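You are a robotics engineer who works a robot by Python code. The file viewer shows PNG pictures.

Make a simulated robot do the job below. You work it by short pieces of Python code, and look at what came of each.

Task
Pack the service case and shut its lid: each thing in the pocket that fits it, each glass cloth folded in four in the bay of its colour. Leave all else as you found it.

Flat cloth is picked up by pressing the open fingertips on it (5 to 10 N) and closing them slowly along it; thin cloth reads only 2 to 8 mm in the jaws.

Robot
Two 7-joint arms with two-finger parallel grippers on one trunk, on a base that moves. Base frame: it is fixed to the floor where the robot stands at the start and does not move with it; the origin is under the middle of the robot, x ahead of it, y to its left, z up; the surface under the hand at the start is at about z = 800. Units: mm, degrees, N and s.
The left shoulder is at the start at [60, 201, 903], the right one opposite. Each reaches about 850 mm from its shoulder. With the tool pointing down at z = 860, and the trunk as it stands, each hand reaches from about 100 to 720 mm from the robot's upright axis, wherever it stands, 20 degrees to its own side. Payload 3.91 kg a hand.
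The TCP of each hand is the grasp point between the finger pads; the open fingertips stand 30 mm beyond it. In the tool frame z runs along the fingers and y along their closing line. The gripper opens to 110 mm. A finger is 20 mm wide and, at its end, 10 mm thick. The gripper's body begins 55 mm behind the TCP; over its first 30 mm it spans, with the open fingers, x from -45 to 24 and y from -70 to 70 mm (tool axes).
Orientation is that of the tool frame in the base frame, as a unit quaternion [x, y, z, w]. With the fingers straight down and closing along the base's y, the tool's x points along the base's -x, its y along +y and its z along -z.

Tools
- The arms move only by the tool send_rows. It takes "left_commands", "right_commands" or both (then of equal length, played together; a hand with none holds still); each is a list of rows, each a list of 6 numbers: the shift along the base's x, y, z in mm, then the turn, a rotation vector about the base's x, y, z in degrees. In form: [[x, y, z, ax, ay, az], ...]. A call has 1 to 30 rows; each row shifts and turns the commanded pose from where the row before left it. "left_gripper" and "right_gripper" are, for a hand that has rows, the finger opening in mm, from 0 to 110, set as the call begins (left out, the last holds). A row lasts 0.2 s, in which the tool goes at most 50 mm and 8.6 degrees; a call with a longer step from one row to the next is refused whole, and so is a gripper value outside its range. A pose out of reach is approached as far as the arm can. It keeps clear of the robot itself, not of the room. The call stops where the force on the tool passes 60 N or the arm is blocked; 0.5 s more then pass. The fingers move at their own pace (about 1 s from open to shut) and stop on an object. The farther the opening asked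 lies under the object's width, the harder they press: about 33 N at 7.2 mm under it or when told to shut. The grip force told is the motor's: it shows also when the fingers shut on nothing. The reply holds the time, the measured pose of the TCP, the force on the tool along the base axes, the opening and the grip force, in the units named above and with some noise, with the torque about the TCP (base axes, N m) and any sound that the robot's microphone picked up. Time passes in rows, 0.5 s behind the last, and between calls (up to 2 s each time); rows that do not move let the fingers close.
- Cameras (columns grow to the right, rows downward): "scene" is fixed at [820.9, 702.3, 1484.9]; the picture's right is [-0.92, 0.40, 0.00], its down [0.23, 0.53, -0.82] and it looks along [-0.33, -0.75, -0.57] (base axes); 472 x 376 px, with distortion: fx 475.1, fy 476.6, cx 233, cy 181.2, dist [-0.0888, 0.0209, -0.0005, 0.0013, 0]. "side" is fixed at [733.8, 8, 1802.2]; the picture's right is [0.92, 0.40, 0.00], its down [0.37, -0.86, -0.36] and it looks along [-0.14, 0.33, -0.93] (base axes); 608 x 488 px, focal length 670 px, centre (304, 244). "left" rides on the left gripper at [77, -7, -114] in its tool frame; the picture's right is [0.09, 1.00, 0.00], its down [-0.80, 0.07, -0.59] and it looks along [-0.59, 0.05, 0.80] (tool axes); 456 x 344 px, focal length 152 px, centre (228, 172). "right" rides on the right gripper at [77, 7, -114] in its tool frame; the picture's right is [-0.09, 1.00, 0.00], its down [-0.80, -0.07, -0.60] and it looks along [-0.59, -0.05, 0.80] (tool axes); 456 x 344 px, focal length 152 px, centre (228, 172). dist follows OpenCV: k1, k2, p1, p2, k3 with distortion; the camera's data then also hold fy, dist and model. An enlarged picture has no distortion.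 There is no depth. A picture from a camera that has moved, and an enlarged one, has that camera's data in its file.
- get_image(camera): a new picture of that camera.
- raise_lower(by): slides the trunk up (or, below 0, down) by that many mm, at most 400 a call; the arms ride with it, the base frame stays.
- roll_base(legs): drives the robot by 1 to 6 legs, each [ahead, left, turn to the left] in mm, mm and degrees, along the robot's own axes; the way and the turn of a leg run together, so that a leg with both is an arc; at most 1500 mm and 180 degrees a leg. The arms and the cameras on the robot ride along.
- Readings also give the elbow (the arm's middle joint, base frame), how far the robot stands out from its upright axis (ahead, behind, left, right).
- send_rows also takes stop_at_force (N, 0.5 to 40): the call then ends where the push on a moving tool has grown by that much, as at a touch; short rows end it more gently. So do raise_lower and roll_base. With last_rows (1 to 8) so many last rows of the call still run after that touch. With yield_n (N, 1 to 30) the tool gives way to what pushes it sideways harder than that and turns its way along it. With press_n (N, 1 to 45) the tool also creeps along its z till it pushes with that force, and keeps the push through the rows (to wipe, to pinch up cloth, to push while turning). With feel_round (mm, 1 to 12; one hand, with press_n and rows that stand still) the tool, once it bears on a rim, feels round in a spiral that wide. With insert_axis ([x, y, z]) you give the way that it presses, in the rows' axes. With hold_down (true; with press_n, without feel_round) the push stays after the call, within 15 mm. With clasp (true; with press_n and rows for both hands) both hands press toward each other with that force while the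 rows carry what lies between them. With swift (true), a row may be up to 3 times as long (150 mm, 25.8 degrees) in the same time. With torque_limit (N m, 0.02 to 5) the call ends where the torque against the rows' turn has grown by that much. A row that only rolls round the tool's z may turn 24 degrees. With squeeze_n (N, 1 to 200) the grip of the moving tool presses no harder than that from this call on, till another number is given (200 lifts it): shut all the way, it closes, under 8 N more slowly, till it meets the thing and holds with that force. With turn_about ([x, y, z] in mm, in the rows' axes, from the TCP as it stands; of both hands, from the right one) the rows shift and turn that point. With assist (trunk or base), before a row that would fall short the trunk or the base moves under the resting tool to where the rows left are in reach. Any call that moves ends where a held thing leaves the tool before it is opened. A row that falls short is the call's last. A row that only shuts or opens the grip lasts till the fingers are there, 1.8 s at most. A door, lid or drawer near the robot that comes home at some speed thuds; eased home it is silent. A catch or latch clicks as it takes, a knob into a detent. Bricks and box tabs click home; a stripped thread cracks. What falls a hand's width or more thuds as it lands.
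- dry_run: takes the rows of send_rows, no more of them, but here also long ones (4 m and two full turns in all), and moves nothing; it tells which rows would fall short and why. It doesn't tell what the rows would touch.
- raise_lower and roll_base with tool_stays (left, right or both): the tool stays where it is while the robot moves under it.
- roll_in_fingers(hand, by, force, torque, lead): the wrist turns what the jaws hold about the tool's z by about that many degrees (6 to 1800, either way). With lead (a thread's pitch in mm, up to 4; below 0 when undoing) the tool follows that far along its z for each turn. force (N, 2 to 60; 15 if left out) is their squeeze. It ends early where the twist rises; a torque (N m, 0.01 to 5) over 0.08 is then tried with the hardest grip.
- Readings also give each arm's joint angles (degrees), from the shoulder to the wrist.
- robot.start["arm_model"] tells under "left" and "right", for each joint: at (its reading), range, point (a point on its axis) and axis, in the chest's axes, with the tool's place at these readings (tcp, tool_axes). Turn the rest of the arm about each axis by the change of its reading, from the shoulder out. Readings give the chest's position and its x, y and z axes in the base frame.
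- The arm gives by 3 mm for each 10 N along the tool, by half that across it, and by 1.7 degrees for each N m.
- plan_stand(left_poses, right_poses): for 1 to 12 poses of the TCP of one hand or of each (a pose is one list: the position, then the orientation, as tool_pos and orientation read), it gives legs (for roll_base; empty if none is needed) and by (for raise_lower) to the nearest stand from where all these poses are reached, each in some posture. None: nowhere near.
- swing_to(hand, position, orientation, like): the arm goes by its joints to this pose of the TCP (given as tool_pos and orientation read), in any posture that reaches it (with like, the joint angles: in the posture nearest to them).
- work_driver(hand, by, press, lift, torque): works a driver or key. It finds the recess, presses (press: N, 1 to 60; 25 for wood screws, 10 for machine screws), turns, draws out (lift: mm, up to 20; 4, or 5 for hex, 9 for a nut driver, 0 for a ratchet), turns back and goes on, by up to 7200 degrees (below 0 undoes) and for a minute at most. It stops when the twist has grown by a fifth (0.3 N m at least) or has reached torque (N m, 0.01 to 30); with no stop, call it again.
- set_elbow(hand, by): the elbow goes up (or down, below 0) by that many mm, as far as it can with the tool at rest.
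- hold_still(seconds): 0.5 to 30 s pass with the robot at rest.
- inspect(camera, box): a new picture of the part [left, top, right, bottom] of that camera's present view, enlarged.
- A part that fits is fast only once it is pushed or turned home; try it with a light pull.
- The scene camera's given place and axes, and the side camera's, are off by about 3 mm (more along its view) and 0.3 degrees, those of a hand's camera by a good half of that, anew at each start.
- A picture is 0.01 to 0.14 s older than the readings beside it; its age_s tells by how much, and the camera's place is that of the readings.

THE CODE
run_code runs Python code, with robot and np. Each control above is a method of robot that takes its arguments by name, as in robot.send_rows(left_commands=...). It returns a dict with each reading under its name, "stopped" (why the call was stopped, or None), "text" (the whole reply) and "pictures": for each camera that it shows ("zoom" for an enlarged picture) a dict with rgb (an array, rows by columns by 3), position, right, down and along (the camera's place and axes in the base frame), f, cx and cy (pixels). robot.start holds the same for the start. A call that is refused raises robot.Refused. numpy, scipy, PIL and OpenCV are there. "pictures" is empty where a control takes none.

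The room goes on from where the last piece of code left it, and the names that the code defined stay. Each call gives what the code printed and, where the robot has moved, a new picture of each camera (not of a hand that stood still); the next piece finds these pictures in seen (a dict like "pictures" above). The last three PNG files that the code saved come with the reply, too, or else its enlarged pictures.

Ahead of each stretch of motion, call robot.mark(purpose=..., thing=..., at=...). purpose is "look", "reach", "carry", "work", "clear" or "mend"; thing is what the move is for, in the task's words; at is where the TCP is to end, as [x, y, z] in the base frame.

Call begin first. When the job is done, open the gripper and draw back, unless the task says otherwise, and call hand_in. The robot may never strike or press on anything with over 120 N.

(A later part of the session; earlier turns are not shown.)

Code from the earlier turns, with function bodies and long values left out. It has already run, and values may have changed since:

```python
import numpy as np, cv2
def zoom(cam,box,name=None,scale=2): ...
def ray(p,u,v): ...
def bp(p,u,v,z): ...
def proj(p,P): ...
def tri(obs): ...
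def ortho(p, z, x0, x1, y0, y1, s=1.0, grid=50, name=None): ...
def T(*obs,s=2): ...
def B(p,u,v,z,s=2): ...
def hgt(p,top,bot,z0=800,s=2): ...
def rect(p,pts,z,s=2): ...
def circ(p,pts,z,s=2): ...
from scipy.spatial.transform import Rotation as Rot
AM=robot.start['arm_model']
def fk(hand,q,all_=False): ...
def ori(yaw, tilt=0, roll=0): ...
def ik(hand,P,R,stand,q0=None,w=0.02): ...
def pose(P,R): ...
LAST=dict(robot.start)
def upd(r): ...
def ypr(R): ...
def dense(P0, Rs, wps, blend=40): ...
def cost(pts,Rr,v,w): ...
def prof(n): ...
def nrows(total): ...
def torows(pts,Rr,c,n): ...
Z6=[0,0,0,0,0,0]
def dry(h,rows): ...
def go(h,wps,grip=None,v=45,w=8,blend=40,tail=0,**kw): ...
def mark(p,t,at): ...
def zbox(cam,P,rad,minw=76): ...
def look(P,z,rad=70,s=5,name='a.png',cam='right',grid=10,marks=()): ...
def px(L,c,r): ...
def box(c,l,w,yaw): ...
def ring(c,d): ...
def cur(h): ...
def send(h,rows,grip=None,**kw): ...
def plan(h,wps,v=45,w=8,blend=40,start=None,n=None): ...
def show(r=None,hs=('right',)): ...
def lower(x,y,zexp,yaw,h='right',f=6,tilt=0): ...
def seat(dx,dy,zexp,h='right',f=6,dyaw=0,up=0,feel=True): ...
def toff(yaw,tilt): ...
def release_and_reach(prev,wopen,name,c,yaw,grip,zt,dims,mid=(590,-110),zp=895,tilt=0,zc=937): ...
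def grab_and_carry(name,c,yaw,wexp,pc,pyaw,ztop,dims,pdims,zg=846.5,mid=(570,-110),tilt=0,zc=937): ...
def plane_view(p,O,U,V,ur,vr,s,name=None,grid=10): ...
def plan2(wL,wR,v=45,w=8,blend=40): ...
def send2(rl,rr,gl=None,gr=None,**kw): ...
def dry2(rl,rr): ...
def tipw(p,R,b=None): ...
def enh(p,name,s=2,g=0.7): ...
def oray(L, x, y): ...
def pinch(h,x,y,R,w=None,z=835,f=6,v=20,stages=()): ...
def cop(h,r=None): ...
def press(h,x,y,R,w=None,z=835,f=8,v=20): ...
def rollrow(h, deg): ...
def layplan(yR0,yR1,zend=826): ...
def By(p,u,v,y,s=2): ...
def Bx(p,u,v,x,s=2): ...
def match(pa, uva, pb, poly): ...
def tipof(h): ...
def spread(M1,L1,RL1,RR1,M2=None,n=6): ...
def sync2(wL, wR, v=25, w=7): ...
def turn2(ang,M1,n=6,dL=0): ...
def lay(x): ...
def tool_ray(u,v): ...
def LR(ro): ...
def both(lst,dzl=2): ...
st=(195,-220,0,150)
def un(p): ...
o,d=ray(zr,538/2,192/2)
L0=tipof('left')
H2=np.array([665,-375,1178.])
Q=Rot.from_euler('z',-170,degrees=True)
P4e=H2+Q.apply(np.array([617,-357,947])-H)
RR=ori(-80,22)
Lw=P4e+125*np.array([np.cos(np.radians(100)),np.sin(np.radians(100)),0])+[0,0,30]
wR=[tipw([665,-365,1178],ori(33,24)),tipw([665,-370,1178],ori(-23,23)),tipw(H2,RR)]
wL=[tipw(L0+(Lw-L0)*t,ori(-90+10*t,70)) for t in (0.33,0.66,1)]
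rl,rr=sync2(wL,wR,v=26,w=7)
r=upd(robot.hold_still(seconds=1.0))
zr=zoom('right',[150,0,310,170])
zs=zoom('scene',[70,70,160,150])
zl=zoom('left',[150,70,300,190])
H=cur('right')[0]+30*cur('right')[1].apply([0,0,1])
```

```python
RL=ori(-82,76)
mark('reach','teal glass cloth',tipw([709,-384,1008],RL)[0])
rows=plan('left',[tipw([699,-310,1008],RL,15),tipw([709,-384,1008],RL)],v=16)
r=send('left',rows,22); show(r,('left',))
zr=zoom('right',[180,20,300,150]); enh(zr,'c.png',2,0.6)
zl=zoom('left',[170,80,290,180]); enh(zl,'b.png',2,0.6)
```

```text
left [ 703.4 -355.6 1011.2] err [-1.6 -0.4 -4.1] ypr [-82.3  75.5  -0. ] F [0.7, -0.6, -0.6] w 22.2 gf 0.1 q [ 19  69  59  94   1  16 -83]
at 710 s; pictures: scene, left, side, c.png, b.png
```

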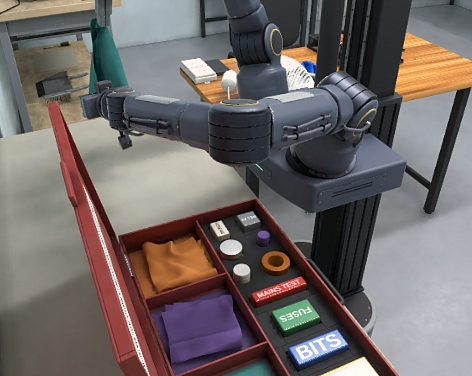

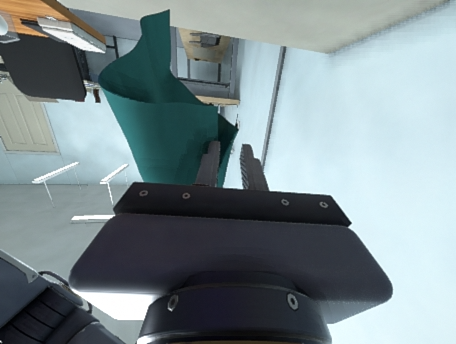

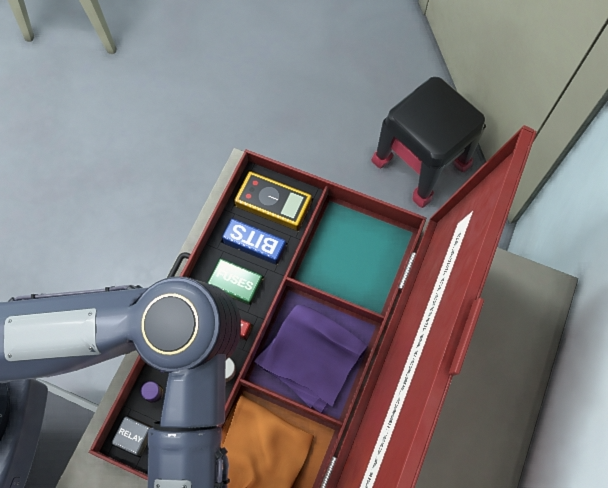

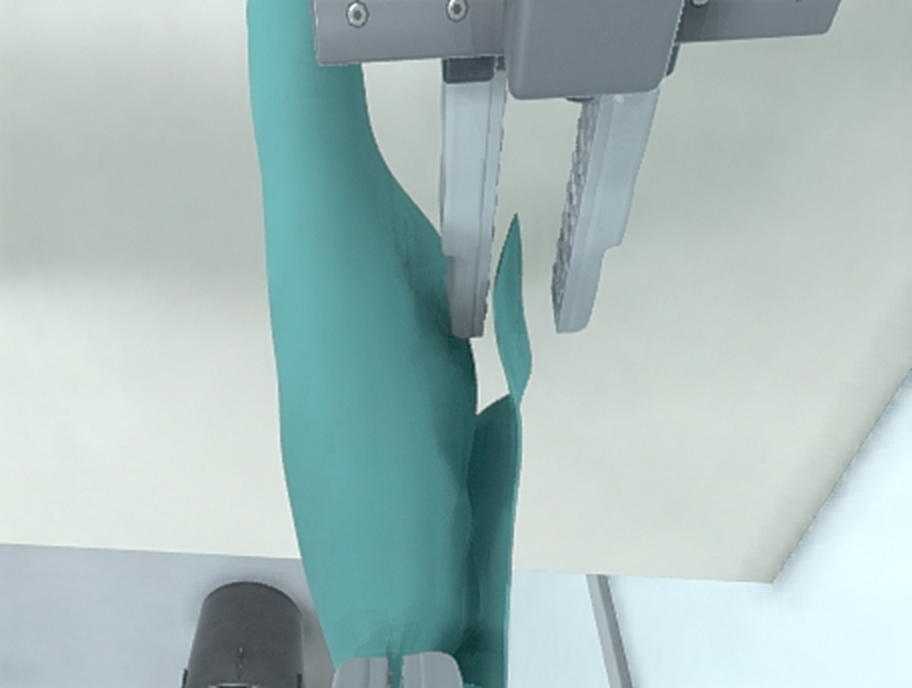

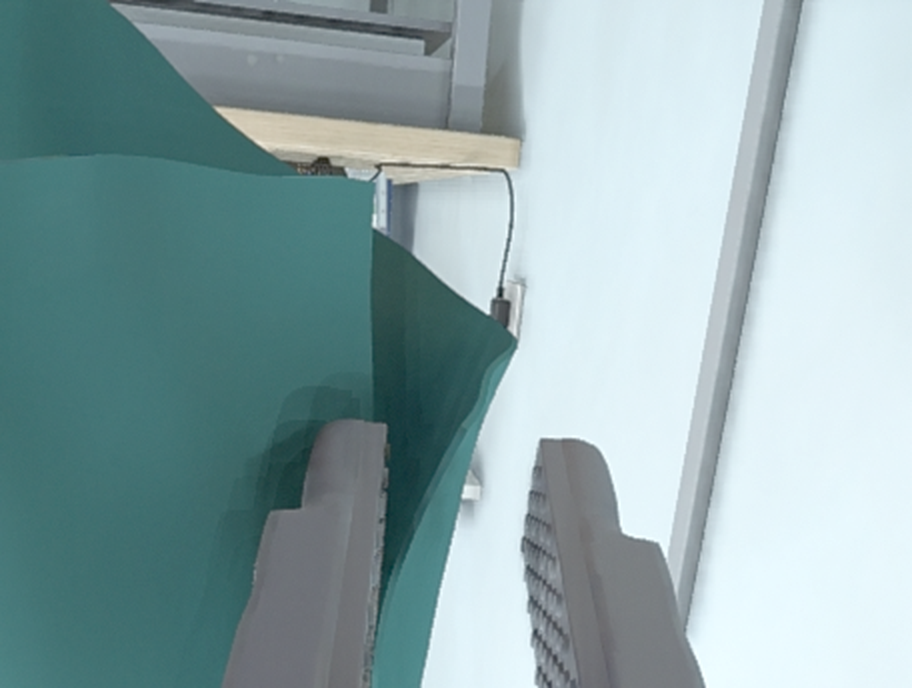

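```python
m=match(zr,(516,213),zl,[(515,345),(495,380),(465,432),(430,490),(385,600)]); print(m)
P,R=cur('left'); print('in tool frame',np.round(R.inv().apply(m[1]-P),1))
for uv in ((515,345),):
    m2=match(zl,uv,zr,[(516,213),(522,300),(530,370),(520,400)]); print(m2,np.round(R.inv().apply(m2[1]-P),1))
for uv in ((500,255),(495,295),(500,340)):
    m2=match(zr,uv,zl,[(465,432),(430,490),(385,600),(375,688)]); print(m2,np.round(R.inv().apply(m2[1]-P),1))
```

```text
(np.float64(0.1), array([ 704.2, -363.1,  993.9]), array([453., 451.]))
in tool frame [14.8 -0.2 11.6]
(np.float64(1.9), array([ 723.1, -415.8,  985.5]), array([530., 370.])) [ 9.3 11.5 66.7]
(np.float64(0.0), array([ 695.8, -361.6, 1025.1]), array([377., 670.])) [-14.7  -8.3   1.3]
(np.float64(0.8), array([ 697.8, -374.9, 1019.5]), array([385., 600.])) [-12.7  -8.1  15.7]
(np.float64(0.1), array([ 702.7, -389.8, 1016.2]), array([406., 550.])) [-13.3  -5.2  31.5]
at 710 s; pictures: none, as the robot has not moved
```

```python
r=send('left',[Z6]*4,0); show(r,('left','right'))
a,b=tipof('left'),tipof('right'); print(a,b,np.linalg.norm(a-b))
zl=zoom('left',[170,80,290,180]); enh(zl,'b.png',2,0.6)
```

```text
left [ 704.4 -354.3 1012.3] err [-0.6  0.9 -2.9] ypr [-82.3  75.4  -0. ] F [-0.1, 0.1, -0.6] w 1.8 gf 32.7 q [ 20  69  59  94   1  16 -83]
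right [ 660.4 -366.2 1201.3] err [-2.6 -2.2 -4.5] ypr [-79.9  22.1  -0.3] F [0.3, 0.7, -0.5] w 1.7 gf 32.3 q [-35  26  -6  69 -36 102 107]
[ 708.99850529 -384.00066028 1008.00082324] [ 665.00135805 -375.00041957 1178.00098912] 175.8317653181919
at 712 s; pictures: scene, left, side, b.png
```

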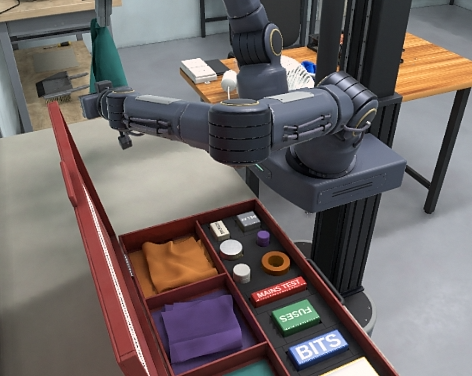

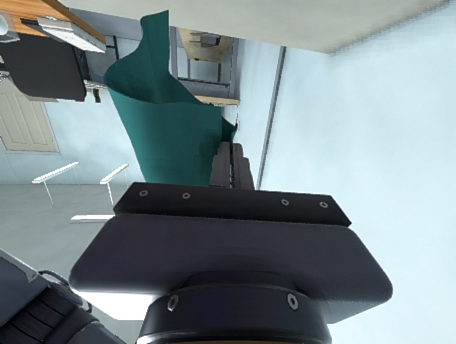

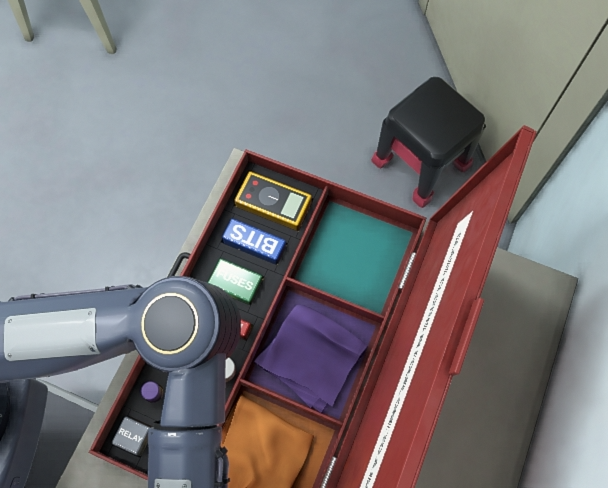

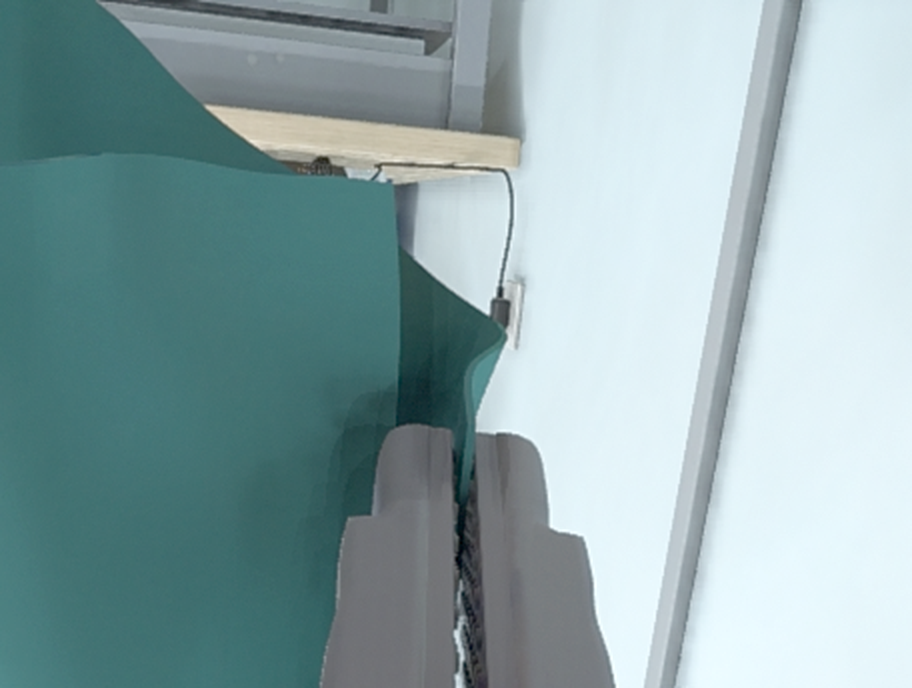

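```python
RL=ori(-90,8); RR=ori(90,8)
wL,wR=spread([660,-320,1085],198,RL,RR)
rl,rr=sync2(wL,wR,v=22,w=7.5); print(len(rl),dry2(rl,rr))
mark('work','teal glass cloth',wL[-1][0])
r=send2(rl,rr); show(r,('left','right'))
r=upd(robot.hold_still(seconds=0.6))
zs=zoom('scene',[40,10,220,170]); enh(zs,'a.png',2,0.7)
zr=zoom('right',[120,20,340,200]); enh(zr,'c.png',2,0.6)
zl=zoom('left',[120,20,340,200]); enh(zl,'b.png',2,0.6)
```

```text
25 True
left [ 660.1 -218.1 1110.2] err [ 0.1 -1.3 -4.6] ypr [-90.1   7.4  -0. ] F [-0.4, 0.0, -0.7] w 1.8 gf 33.0 q [-16  34  25  76 -24  81 -46]
right [ 658.  -423.2 1111. ] err [-2.  -0.1 -3.7] ypr [90.   8.3 -0.5] F [0.1, 0.2, -0.7] w 1.7 gf 33.4 q [ -3  17   7  85 -14  79 -78]
at 719 s; pictures: scene, right, left, side, a.png, c.png, b.png
```

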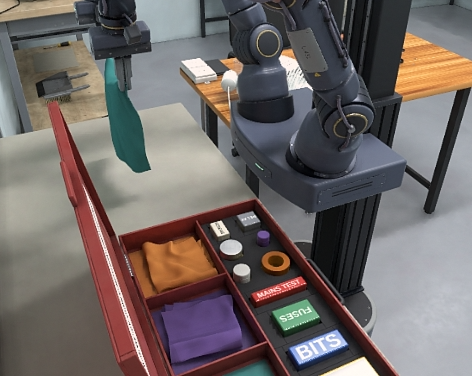

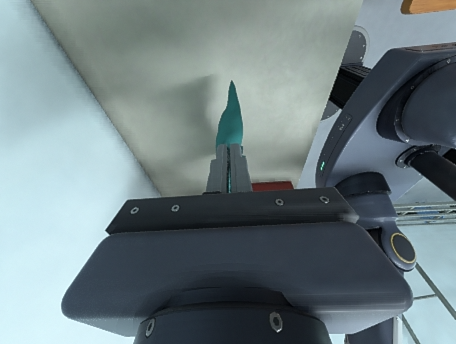

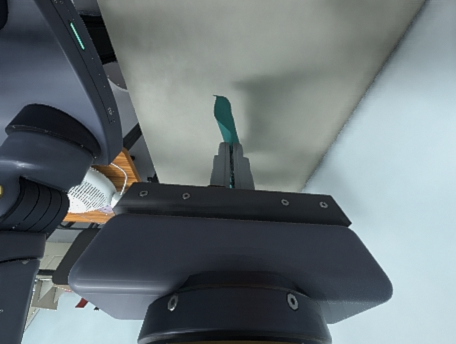

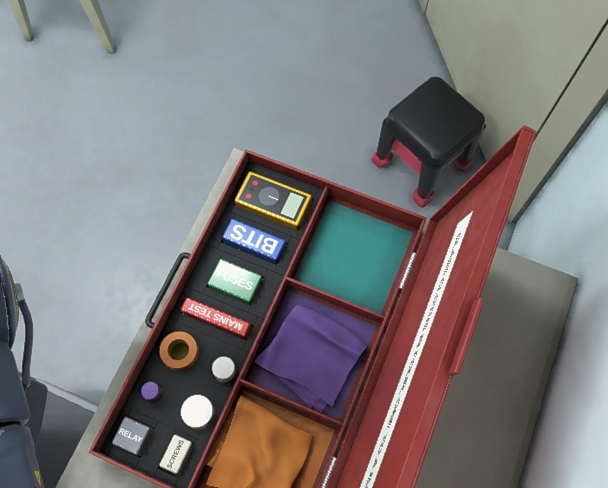

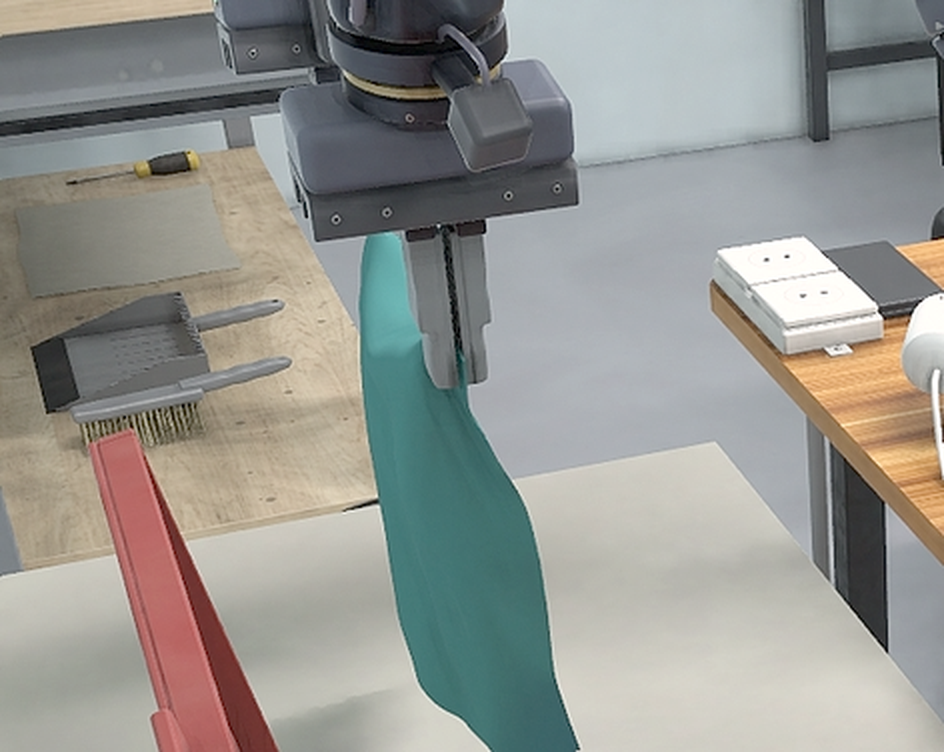

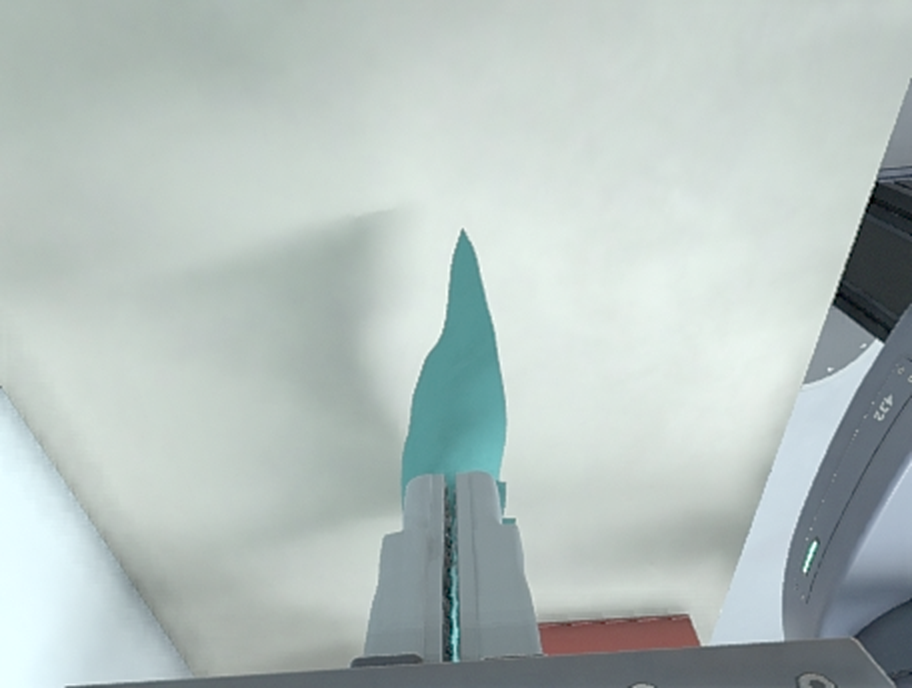

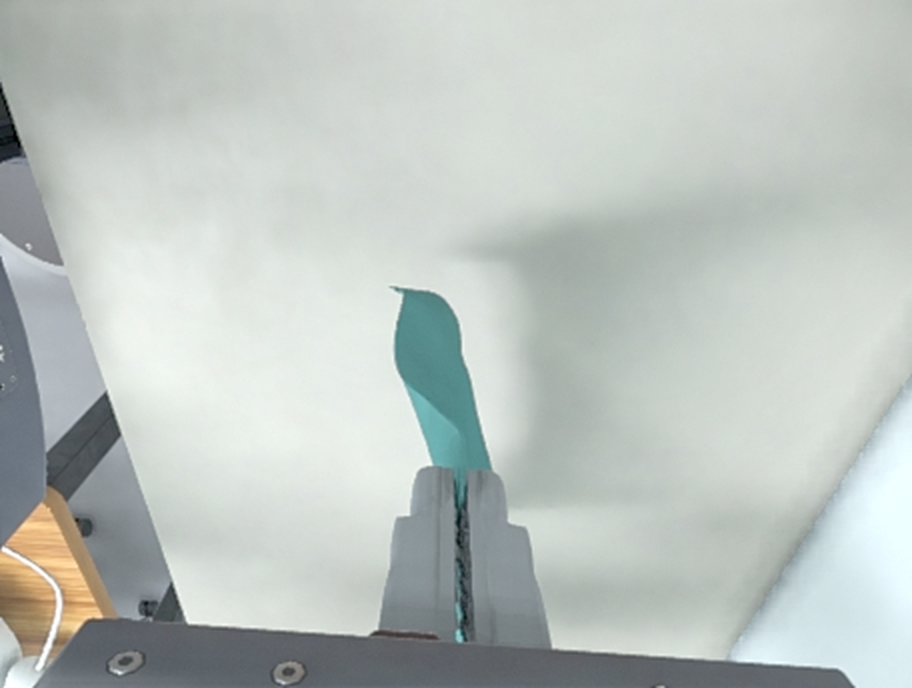

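```python
show(LAST,('left','right')); print(tipof('left'),tipof('right'))
zs=zoom('scene',[80,50,190,185]); enh(zs,'a.png',2,0.7)
zr=zoom('right',[180,60,290,170]); enh(zr,'c.png',2,0.6)
zl=zoom('left',[170,70,280,170]); enh(zl,'b.png',2,0.6)
```

```text
left [ 660.1 -218.2 1110.2] err [ 0.1 -1.4 -4.6] ypr [-90.1   7.4  -0. ] F [-0.7, -0.3, -0.2] w 1.8 gf 32.7 q [-16  34  25  76 -24  81 -46]
right [ 658.  -423.2 1111. ] err [-2.  -0.1 -3.7] ypr [90.   8.3 -0.5] F [0.6, -0.1, -0.4] w 1.7 gf 32.8 q [ -3  17   7  85 -14  79 -78]
[ 659.99793009 -220.998832   1085.00304775] [ 659.99951334 -418.99735055 1085.00416267]
at 719 s; pictures: a.png, c.png, b.png
```

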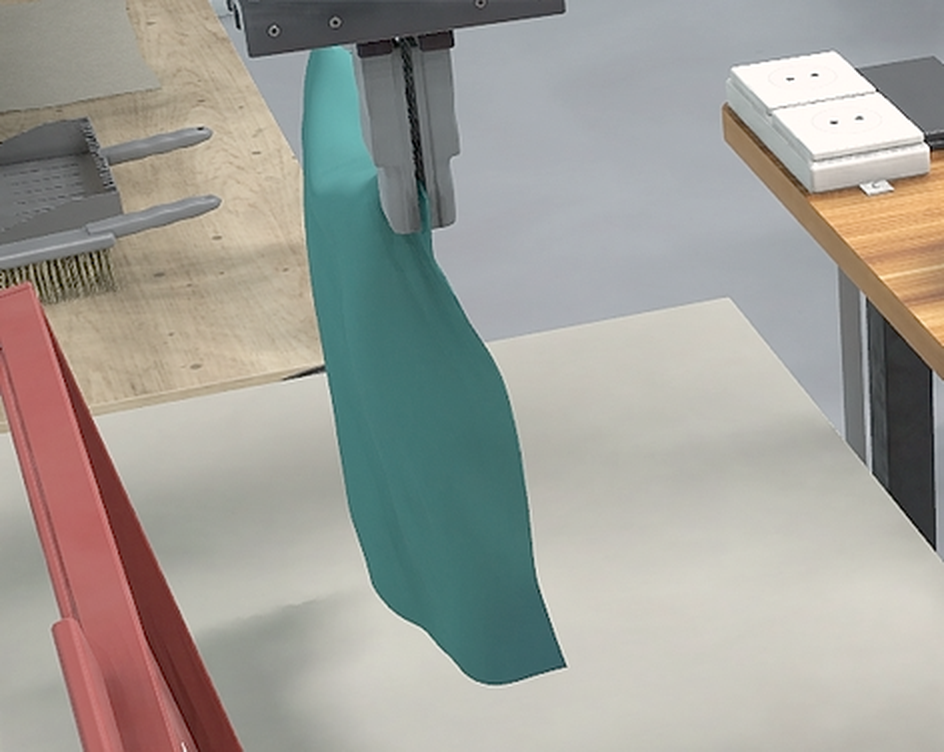

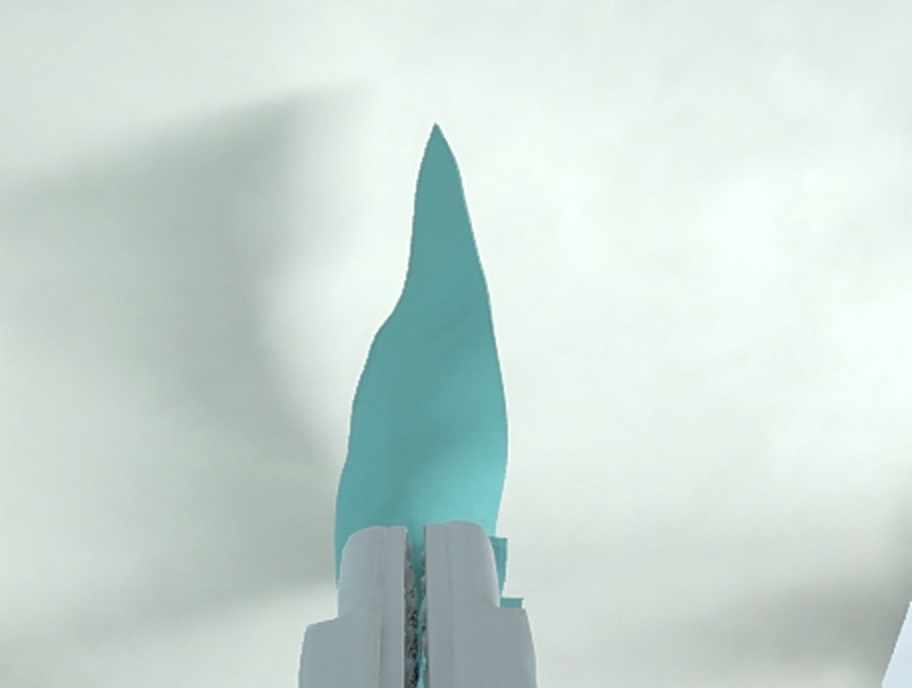

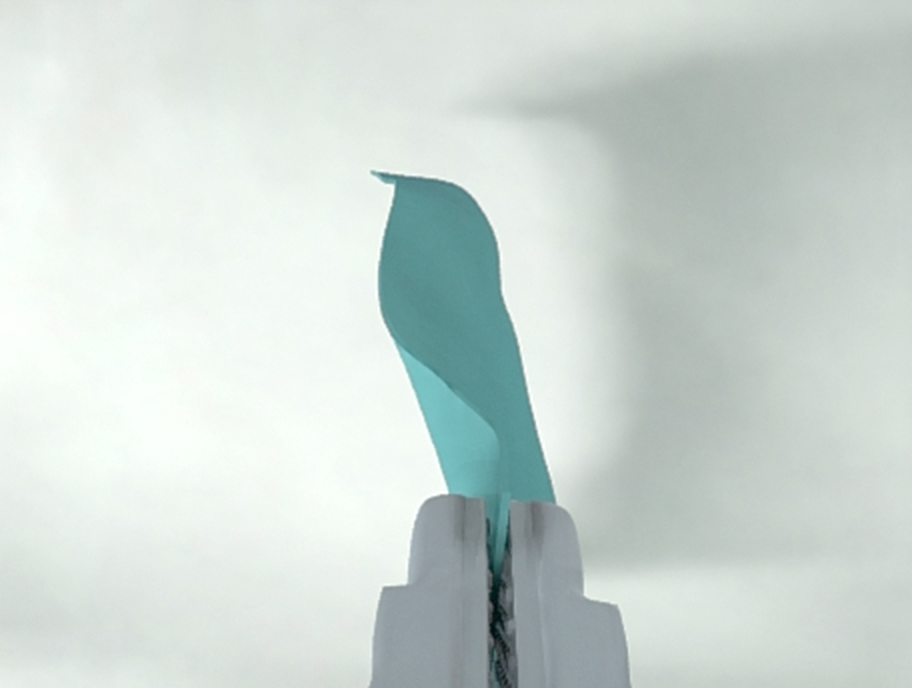

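```python
print('left bottom',T((zs,566,667),(zl,371,171)))
o,d=ray(zr,436/2,123/2); print('right bottom',[np.round(o+d*(z-o[2])/d[2]) for z in (840,850,860)])
XC=612; HS=101
def pair(yc,z,ro=0,hs=HS,xc=XC,tl=8):
    # left hand near (yaw 0), right hand far (yaw 180); ro>0: wrists lean toward +y
    RLn=ori(0,tl,-ro); RRf=ori(180,tl,ro)
    return tipw([xc-hs,yc,z],RLn),tipw([xc+hs,yc,z],RRf)
print(pair(-300,1000,20)[0][1].apply([0,0,1]),pair(-300,1000,20)[1][1].apply([0,0,1]))
M1=np.array([XC,-345,1075+29.7])
wL,wR=turn2(90,M1,dL=4)
seq=[(-320,1045,0),(-290,1022,8),(-245,1000,16),(-195,972,22),(-160,945,22)]
wL2=[pair(*s)[0] for s in seq]; wR2=[pair(*s)[1] for s in seq]
seqb=[(-200,945,0),(-245,905,-20),(-275,850,-40),(-282,815,-45)]
wL3=[pair(*s)[0] for s in seqb]; wR3=[pair(*s)[1] for s in seqb]
rl,rr=sync2(wL+wL2+wL3,wR+wR2+wR3,v=48,w=16); print(len(rl))
d=robot.dry_run(left_commands=rl,right_commands=rr); print(d['text'][:600])
ql=np.array(LAST['left_joint angles']); qr=np.array(LAST['right_joint angles'])
for a,b in zip(wL+wL2+wL3,wR+wR2+wR3):
    oa=ik('left',a[0],a[1],st,ql); ob=ik('right',b[0],b[1],st,qr); ql=oa[0]; qr=ob[0]; print(oa[0],oa[1],oa[3],'|',ob[0],ob[1],ob[3])
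print(AM['left']['range'],AM['right']['range'])
```

```text
left bottom (array([ 623.2, -236.7,  859.8]), [array([-2.4,  0.4]), array([-3.1, -1. ])])
right bottom [array([ 648., -427.,  840.]), array([ 648., -429.,  850.]), array([ 648., -431.,  860.])]
[ 0.1391731  -0.33869163 -0.9305476 ] [-0.1391731  -0.33869163 -0.9305476 ]
18
every row is in reach
[-19.  29.  23.  84. -22.  77. -28.] 0.0 [ 407.   31. 1350.] | [ -2.  23.   9.  77. -15.  85. -92.] 0.0 [ 384. -525. 1347.]
[-25.  26.  21.  90. -22.  74.  -9.] 0.0 [ 386.   28. 1360.] | [  -1.   27.   11.   72.  -17.   88. -106.] 0.0 [ 409. -521. 1336.]
[-31.  24.  19.  93. -22.  72.  12.] 0.0 [ 372.   17. 1367.] | [  -2.   32.   14.   67.  -20.   92. -119.] 0.0 [ 431. -515. 1325.]
[-39.  26.  17.  94. -23.  72.  33.] 0.0 [ 367.   -1. 1371.] | [  -3.   35.   16.   63.  -23.   94. -130.] 0.0 [ 449. -506. 1315.]
[-46.  29.  14.  92. -23.  74.  52.] 0.0 [ 366.  -27. 1371.] | [  -5.   38.   19.   61.  -25.   96. -142.] 0.0 [ 461. -496. 1308.]
[-53.  33.  11.  87. -23.  76.  70.] 0.0 [ 365.  -61. 1369.] | [  -7.   40.   21.   61.  -28.   98. -153.] 0.0 [ 468. -487. 1306.]
[-50.  31.  10.  95. -24.  70.  70.] 0.0 [ 363.  -46. 1371.] | [  -8.   42.   21.   64.  -28.   93. -150.] 0.0 [ 478. -478. 1299.]
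[-44.  24.  10. 108. -21.  56.  66.] 0.0 [ 350.   -2. 1376.] | [ -15.   48.   18.   62.  -33.   94. -144.] 0.0 [ 495. -439. 1289.]
[-35.  15.   9. 120. -16.  43.  55.] 0.0 [ 326.   44. 1377.] | [ -23.   56.   15.   56.  -36.   99. -138.] 0.0 [ 512. -383. 1267.]
[-23.  10.   7. 130.  -6.  33.  36.] 0.0 [ 305.   74. 1374.] | [ -30.   67.   13.   46.  -38.  103. -135.] 0.0 [ 523. -322. 1230.]
[-16.   9.   5. 134.  -4.  29.  25.] 0.0 [ 306.   80. 1371.] | [ -32.   74.   13.   39.  -38.  104. -134.] 0.0 [ 527. -291. 1202.]
[-44.  23.  -1. 122. -27.  46.  63.] 0.0 [ 347.    1. 1377.] | [ -17.   57.   21.   63.  -30.   82. -138.] 0.0 [ 526. -408. 1253.]
[-57.  45.  -4. 107. -31.  61.  74.] 0.0 [ 383. -127. 1346.] | [   4.   53.   29.   78.  -23.   64. -152.] 0.0 [ 522. -508. 1240.]
[-63.  68.  -5.  89. -31.  76.  76.] 0.0 [ 397. -239. 1266.] | [  24.   61.   39.   81.  -17.   55. -171.] 0.0 [ 522. -593. 1166.]
[-63.  77.  -6.  83. -31.  79.  77.] 0.0 [ 402. -270. 1225.] | [  32.   70.   47.   80.  -24.   55. -172.] 0.0 [ 521. -622. 1105.]
[[-129.0, 129.0], [-84.0, 118.0], [-147.0, 147.0], [2.0, 152.0], [-164.0, 164.0], [-115.0, 115.0], [-172.0, 172.0]] [[-129.0, 129.0], [-84.0, 118.0], [-147.0, 147.0], [2.0, 152.0], [-164.0, 164.0], [-115.0, 115.0], [-172.0, 172.0]]
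at 719 s; pictures: scene, side
```

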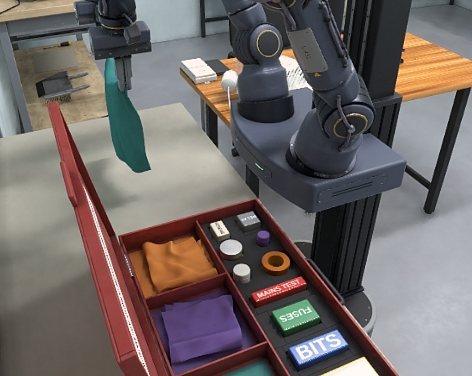

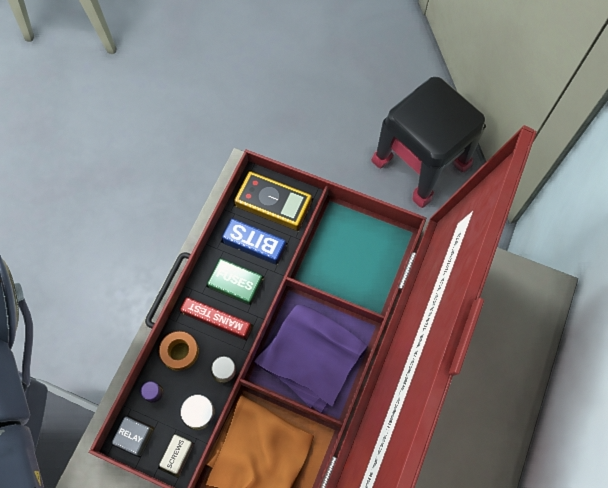

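```python
ANG=75; es=np.array([np.cos(np.radians(ANG)),np.sin(np.radians(ANG)),0]); eh=np.array([-es[1],es[0],0])  # eh: right hand -> left hand
O=np.array([595,-400,0.])
def pair(s,z,ro=0,hs=100,c=0,tl=8,dzl=1):
    RLn=ori(ANG-90,tl,-ro); RRf=ori(ANG+90,tl,ro); M=O+es*s+eh*c+[0,0,z]
    return tipw(M+eh*hs+[0,0,dzl],RLn),tipw(M-eh*hs,RRf)
wL,wR=turn2(ANG,O+[0,0,1078+29.7],dL=2)
seq=[(8,1060,0),(28,1036,2),(58,1017,5),(103,994,8),(148,967,8),(183,942,6),(205,912,0)]
wL2=[pair(*s)[0] for s in seq]; wR2=[pair(*s)[1] for s in seq]
r1=sync2(wL,wR,v=22,w=6); print(len(r1[0]))
rl,rr=sync2(wL+wL2,wR+wR2,v=20,w=6); print(len(rl),dry2(rl,rr),wL2[-1][0],wR2[-1][0])
```

```text
15
28 True [ 547.43239484 -175.02268163  942.70804206] [ 748.68341365 -228.94772959  941.70804206]
at 719 s; pictures: scene, side
```

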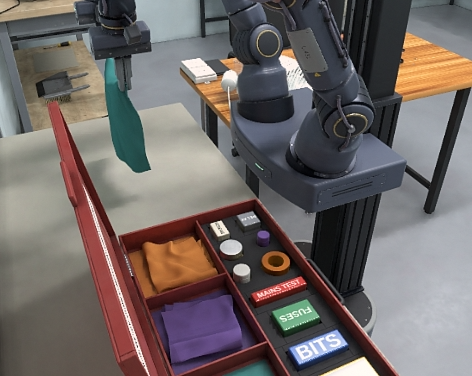

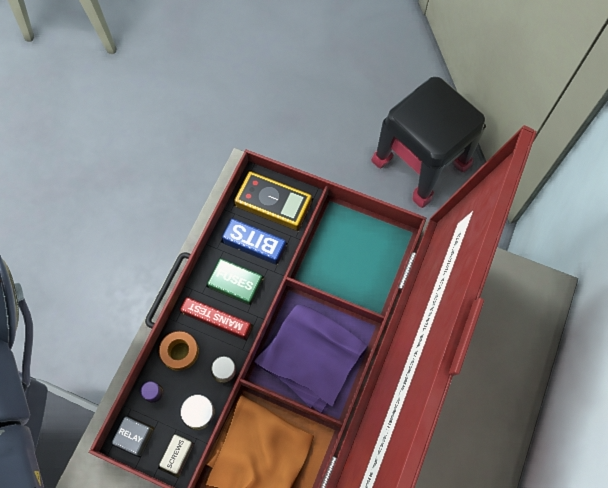

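```python
mark('work','teal glass cloth',wL2[-1][0])
r=send2(*r1); show(r,('left','right'))
if not r['stopped'] and r['left_gripper_width']>0.8 and r['right_gripper_width']>0.8:
    rl,rr=sync2(wL2,wR2,v=15,w=6)
    r=send2(rl,rr); show(r,('left','right'))
zs=zoom('scene',[70,110,220,230]); enh(zs,'a.png',2,0.7)
zr=zoom('right',[110,50,350,230]); enh(zr,'c.png',2,0.6)
zl=zoom('left',[110,50,350,230]); enh(zl,'b.png',2,0.6)
```

```text
left [ 494.  -373.  1103.5] err [-0.3 -0.  -4.2] ypr [-15.2   7.6   0.1] F [0.6, -0.2, 0.2] w 1.8 gf 32.6 q [-54  36  13  85 -23  75  58]
right [ 693.7 -427.1 1104.9] err [-1.9 -0.1 -2.8] ypr [164.8   7.8  -0.4] F [0.1, -0.5, 0.6] w 1.7 gf 33.1 q [   2   30   18   70  -24   93 -148]
left [ 547.  -175.6  940.6] err [-0.4 -0.6 -2.1] ypr [-15.3   7.6  -0.4] F [-0.6, 0.2, 1.0] w 1.8 gf 33.3 q [-31  27   2 122 -32  39  43]
right [ 746.6 -228.   937.2] err [-2.1  0.9 -4.5] ypr [164.9   8.   -0.3] F [0.3, 0.6, 0.3] w 1.7 gf 32.8 q [ -14   59   16   62  -28   76 -130]
at 729 s; pictures: scene, right, left, side, a.png, c.png, b.png
```

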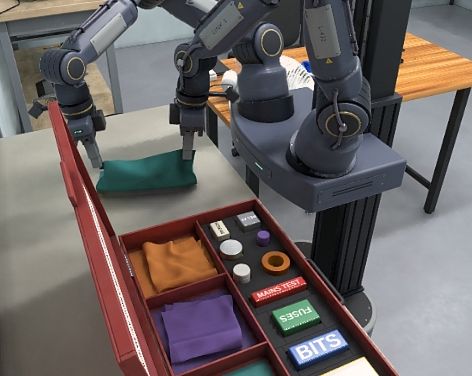

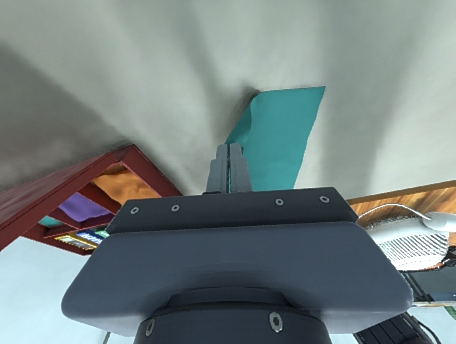

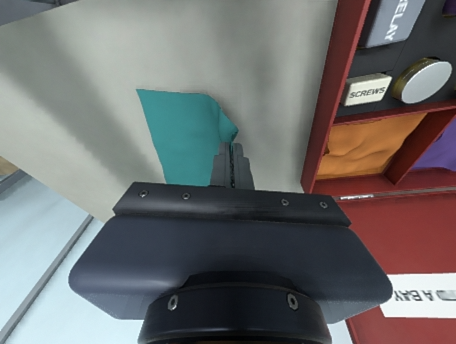

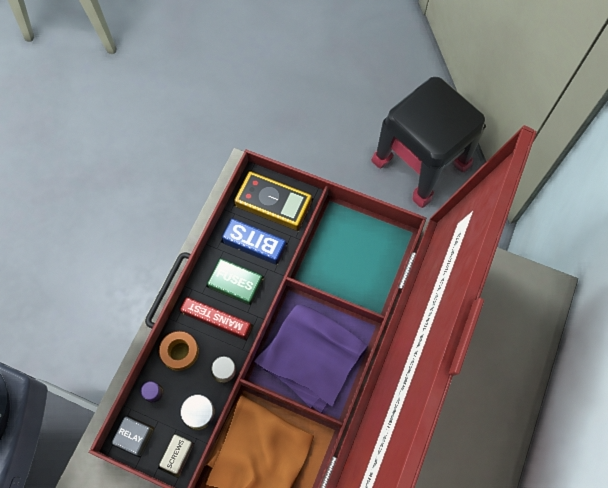

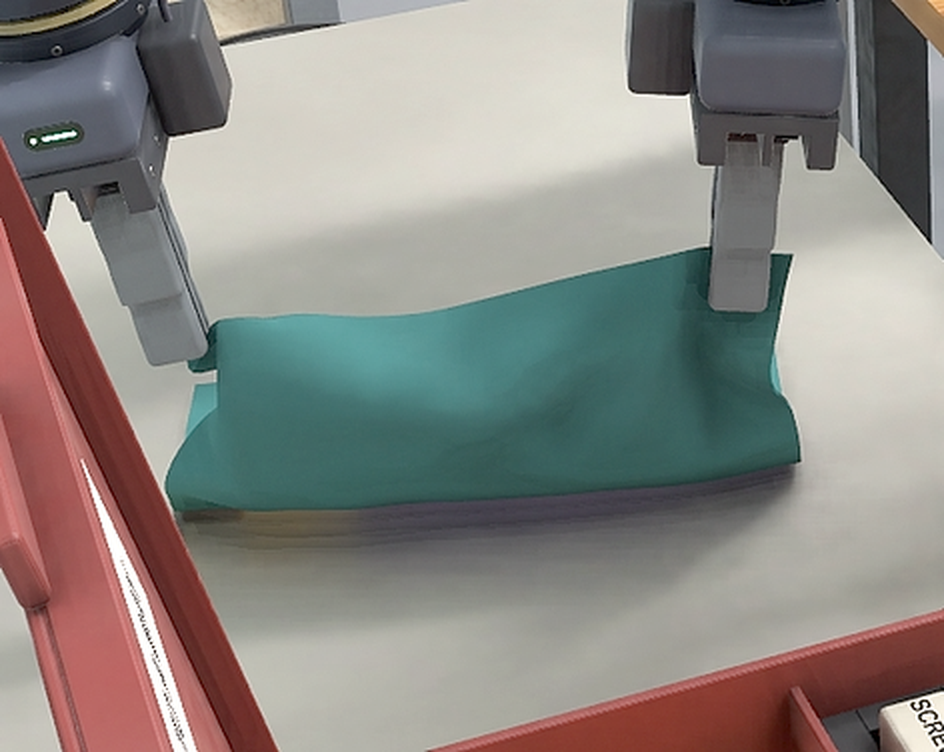

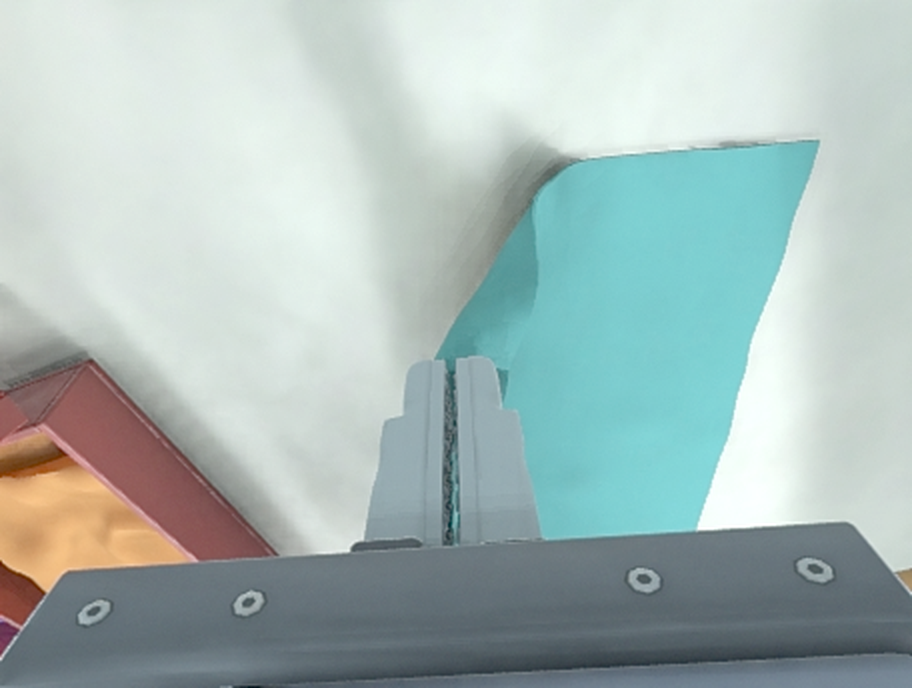

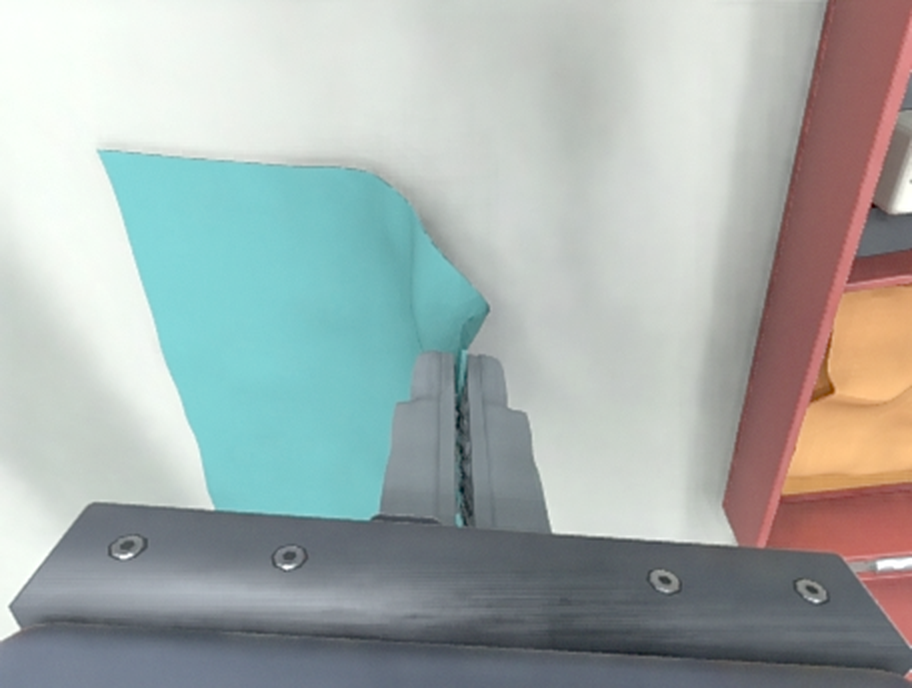

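```python
def sc(p): d=np.array(p,float)-O; return np.round([d@es,d@eh,p[2]],1)
CR=B(zr,819,141,801.5); CL=B(zl,98,150,801.5); print('far',CR,sc(CR),B(zs,195,383,801.5),'near',CL,sc(CL),np.linalg.norm(CR-CL))
print('far side edge',sc(B(zr,600,158,802)),'near side edge',sc(B(zl,330,166,802)))
print('bottom edge',sc(B(zr,700,520,801.5)),sc(B(zl,212,505,801.5)))
tl_=cur('left')[0]+30*cur('left')[1].apply([0,0,1]); tr_=cur('right')[0]+30*cur('right')[1].apply([0,0,1]); print('tips',sc(tl_),sc(tr_))
def onplane(p,u,v,s):
    o,d=ray(p,u/2,v/2); t=(s-(o-O)@es)/(d@es); return sc(o+d*t)
print('left held corner',onplane(zs,792,255,205))
for uv in ((190,368),(218,322),(218,400),(168,490)): print(uv,onplane(zs,*uv,200),onplane(zs,*uv,190))
zs2=zoom('scene',[85,145,125,177]); enh(zs2,'a.png',2,0.6)
zr2=zoom('right',[200,115,270,175]); enh(zr2,'c.png',2,0.6)
```

```text
far [ 725.7 -368.7  801.5] [  64.1 -118.1  801.5] [ 726.3 -371.   801.5] near [ 497.5 -306.5  801.5] [ 65.1 118.4 801.5] 236.52500924849366
far side edge [ 145.1 -119.6  802. ] near side edge [154.2 120.4 802. ]
bottom edge [ 60.8 101.4 801.5] [ 67.6 -85.7 801.5]
tips [204.1 100.5 910.9] [205.5 -97.7 907.5]
left held corner [205.  123.  927.4]
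(190, 368) [200.  -95.8 897. ] [190.  -97.6 890.6]
(218, 322) [200.  -83.1 915.4] [190.  -84.7 909.3]
(218, 400) [200.  -88.2 882.2] [190.  -89.9 875.7]
(168, 490) [ 200.  -112.2  844.3] [ 190.  -114.1  837.4]
at 729 s; pictures: a.png, c.png
```

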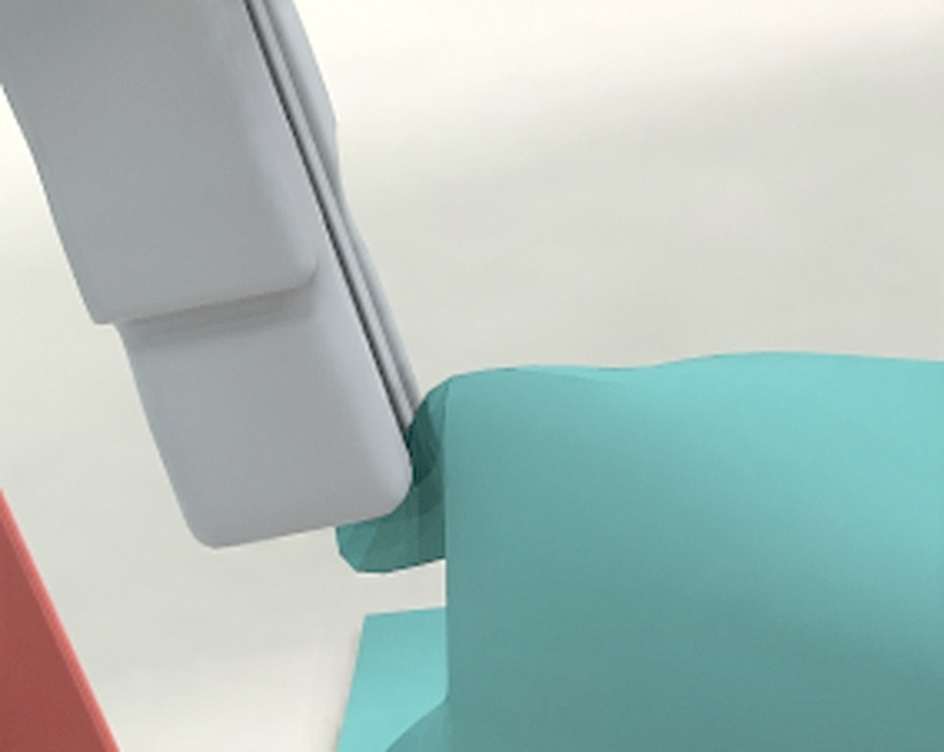

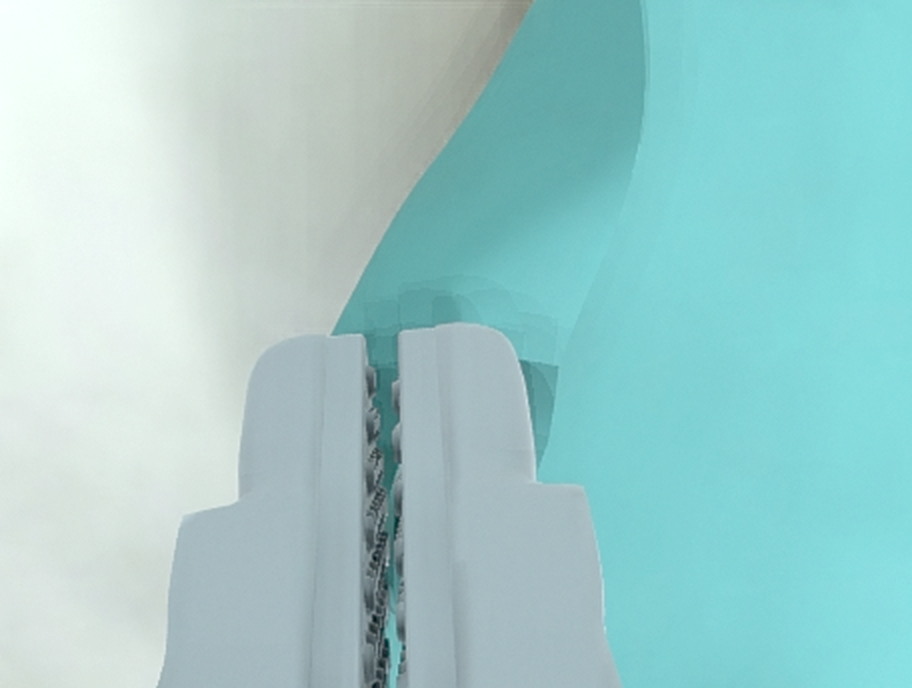

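```python
def pair2(s,z,ro,hl,hr,tl=8):
    RLn=ori(ANG-90,tl,-ro); RRf=ori(ANG+90,tl,ro); M=O+es*s+[0,0,z]
    return tipw(M+eh*hl+[0,0,2.5],RLn),tipw(M+eh*hr+[0,0,3.5],RRf)
seq=[(185,907,-5,99,-103),(152,898,-14,98,-108),(122,877,-24,97,-113),(100,850,-33,96,-117),(88,828,-39,96,-118),(84,818,-40,96,-118)]
wL3=[pair2(*s)[0] for s in seq]; wR3=[pair2(*s)[1] for s in seq]
rl,rr=sync2(wL3,wR3,v=13,w=5); ok=dry2(rl,rr); print(len(rl),ok)
if ok:
    mark('work','teal glass cloth',wL3[-1][0])
    r=send2(rl,rr); show(r,('left','right'))
    zs=zoom('scene',[80,130,210,230]); enh(zs,'a.png',2,0.7)
    zr=zoom('right',[150,80,310,200]); enh(zr,'c.png',2,0.6)
    zl=zoom('left',[150,80,310,200]); enh(zl,'b.png',2,0.6)
```

```text
16 True
left [ 514.2 -312.   839.1] err [-0.8 -0.6 -4.1] ypr [-15.    7.4  39.6] F [0.7, 0.3, 0.3] w 1.8 gf 33.2 q [-64  72  -4  90 -39  69  72]
right [ 727.8 -368.6  839.5] err [-2.   0.3 -4.7] ypr [164.7   8.1 -40.5] F [0.0, -0.1, 0.5] w 1.7 gf 33.3 q [  40   62   46   86  -26   47 -163]
at 733 s; pictures: scene, right, left, side, a.png, c.png, b.png
```

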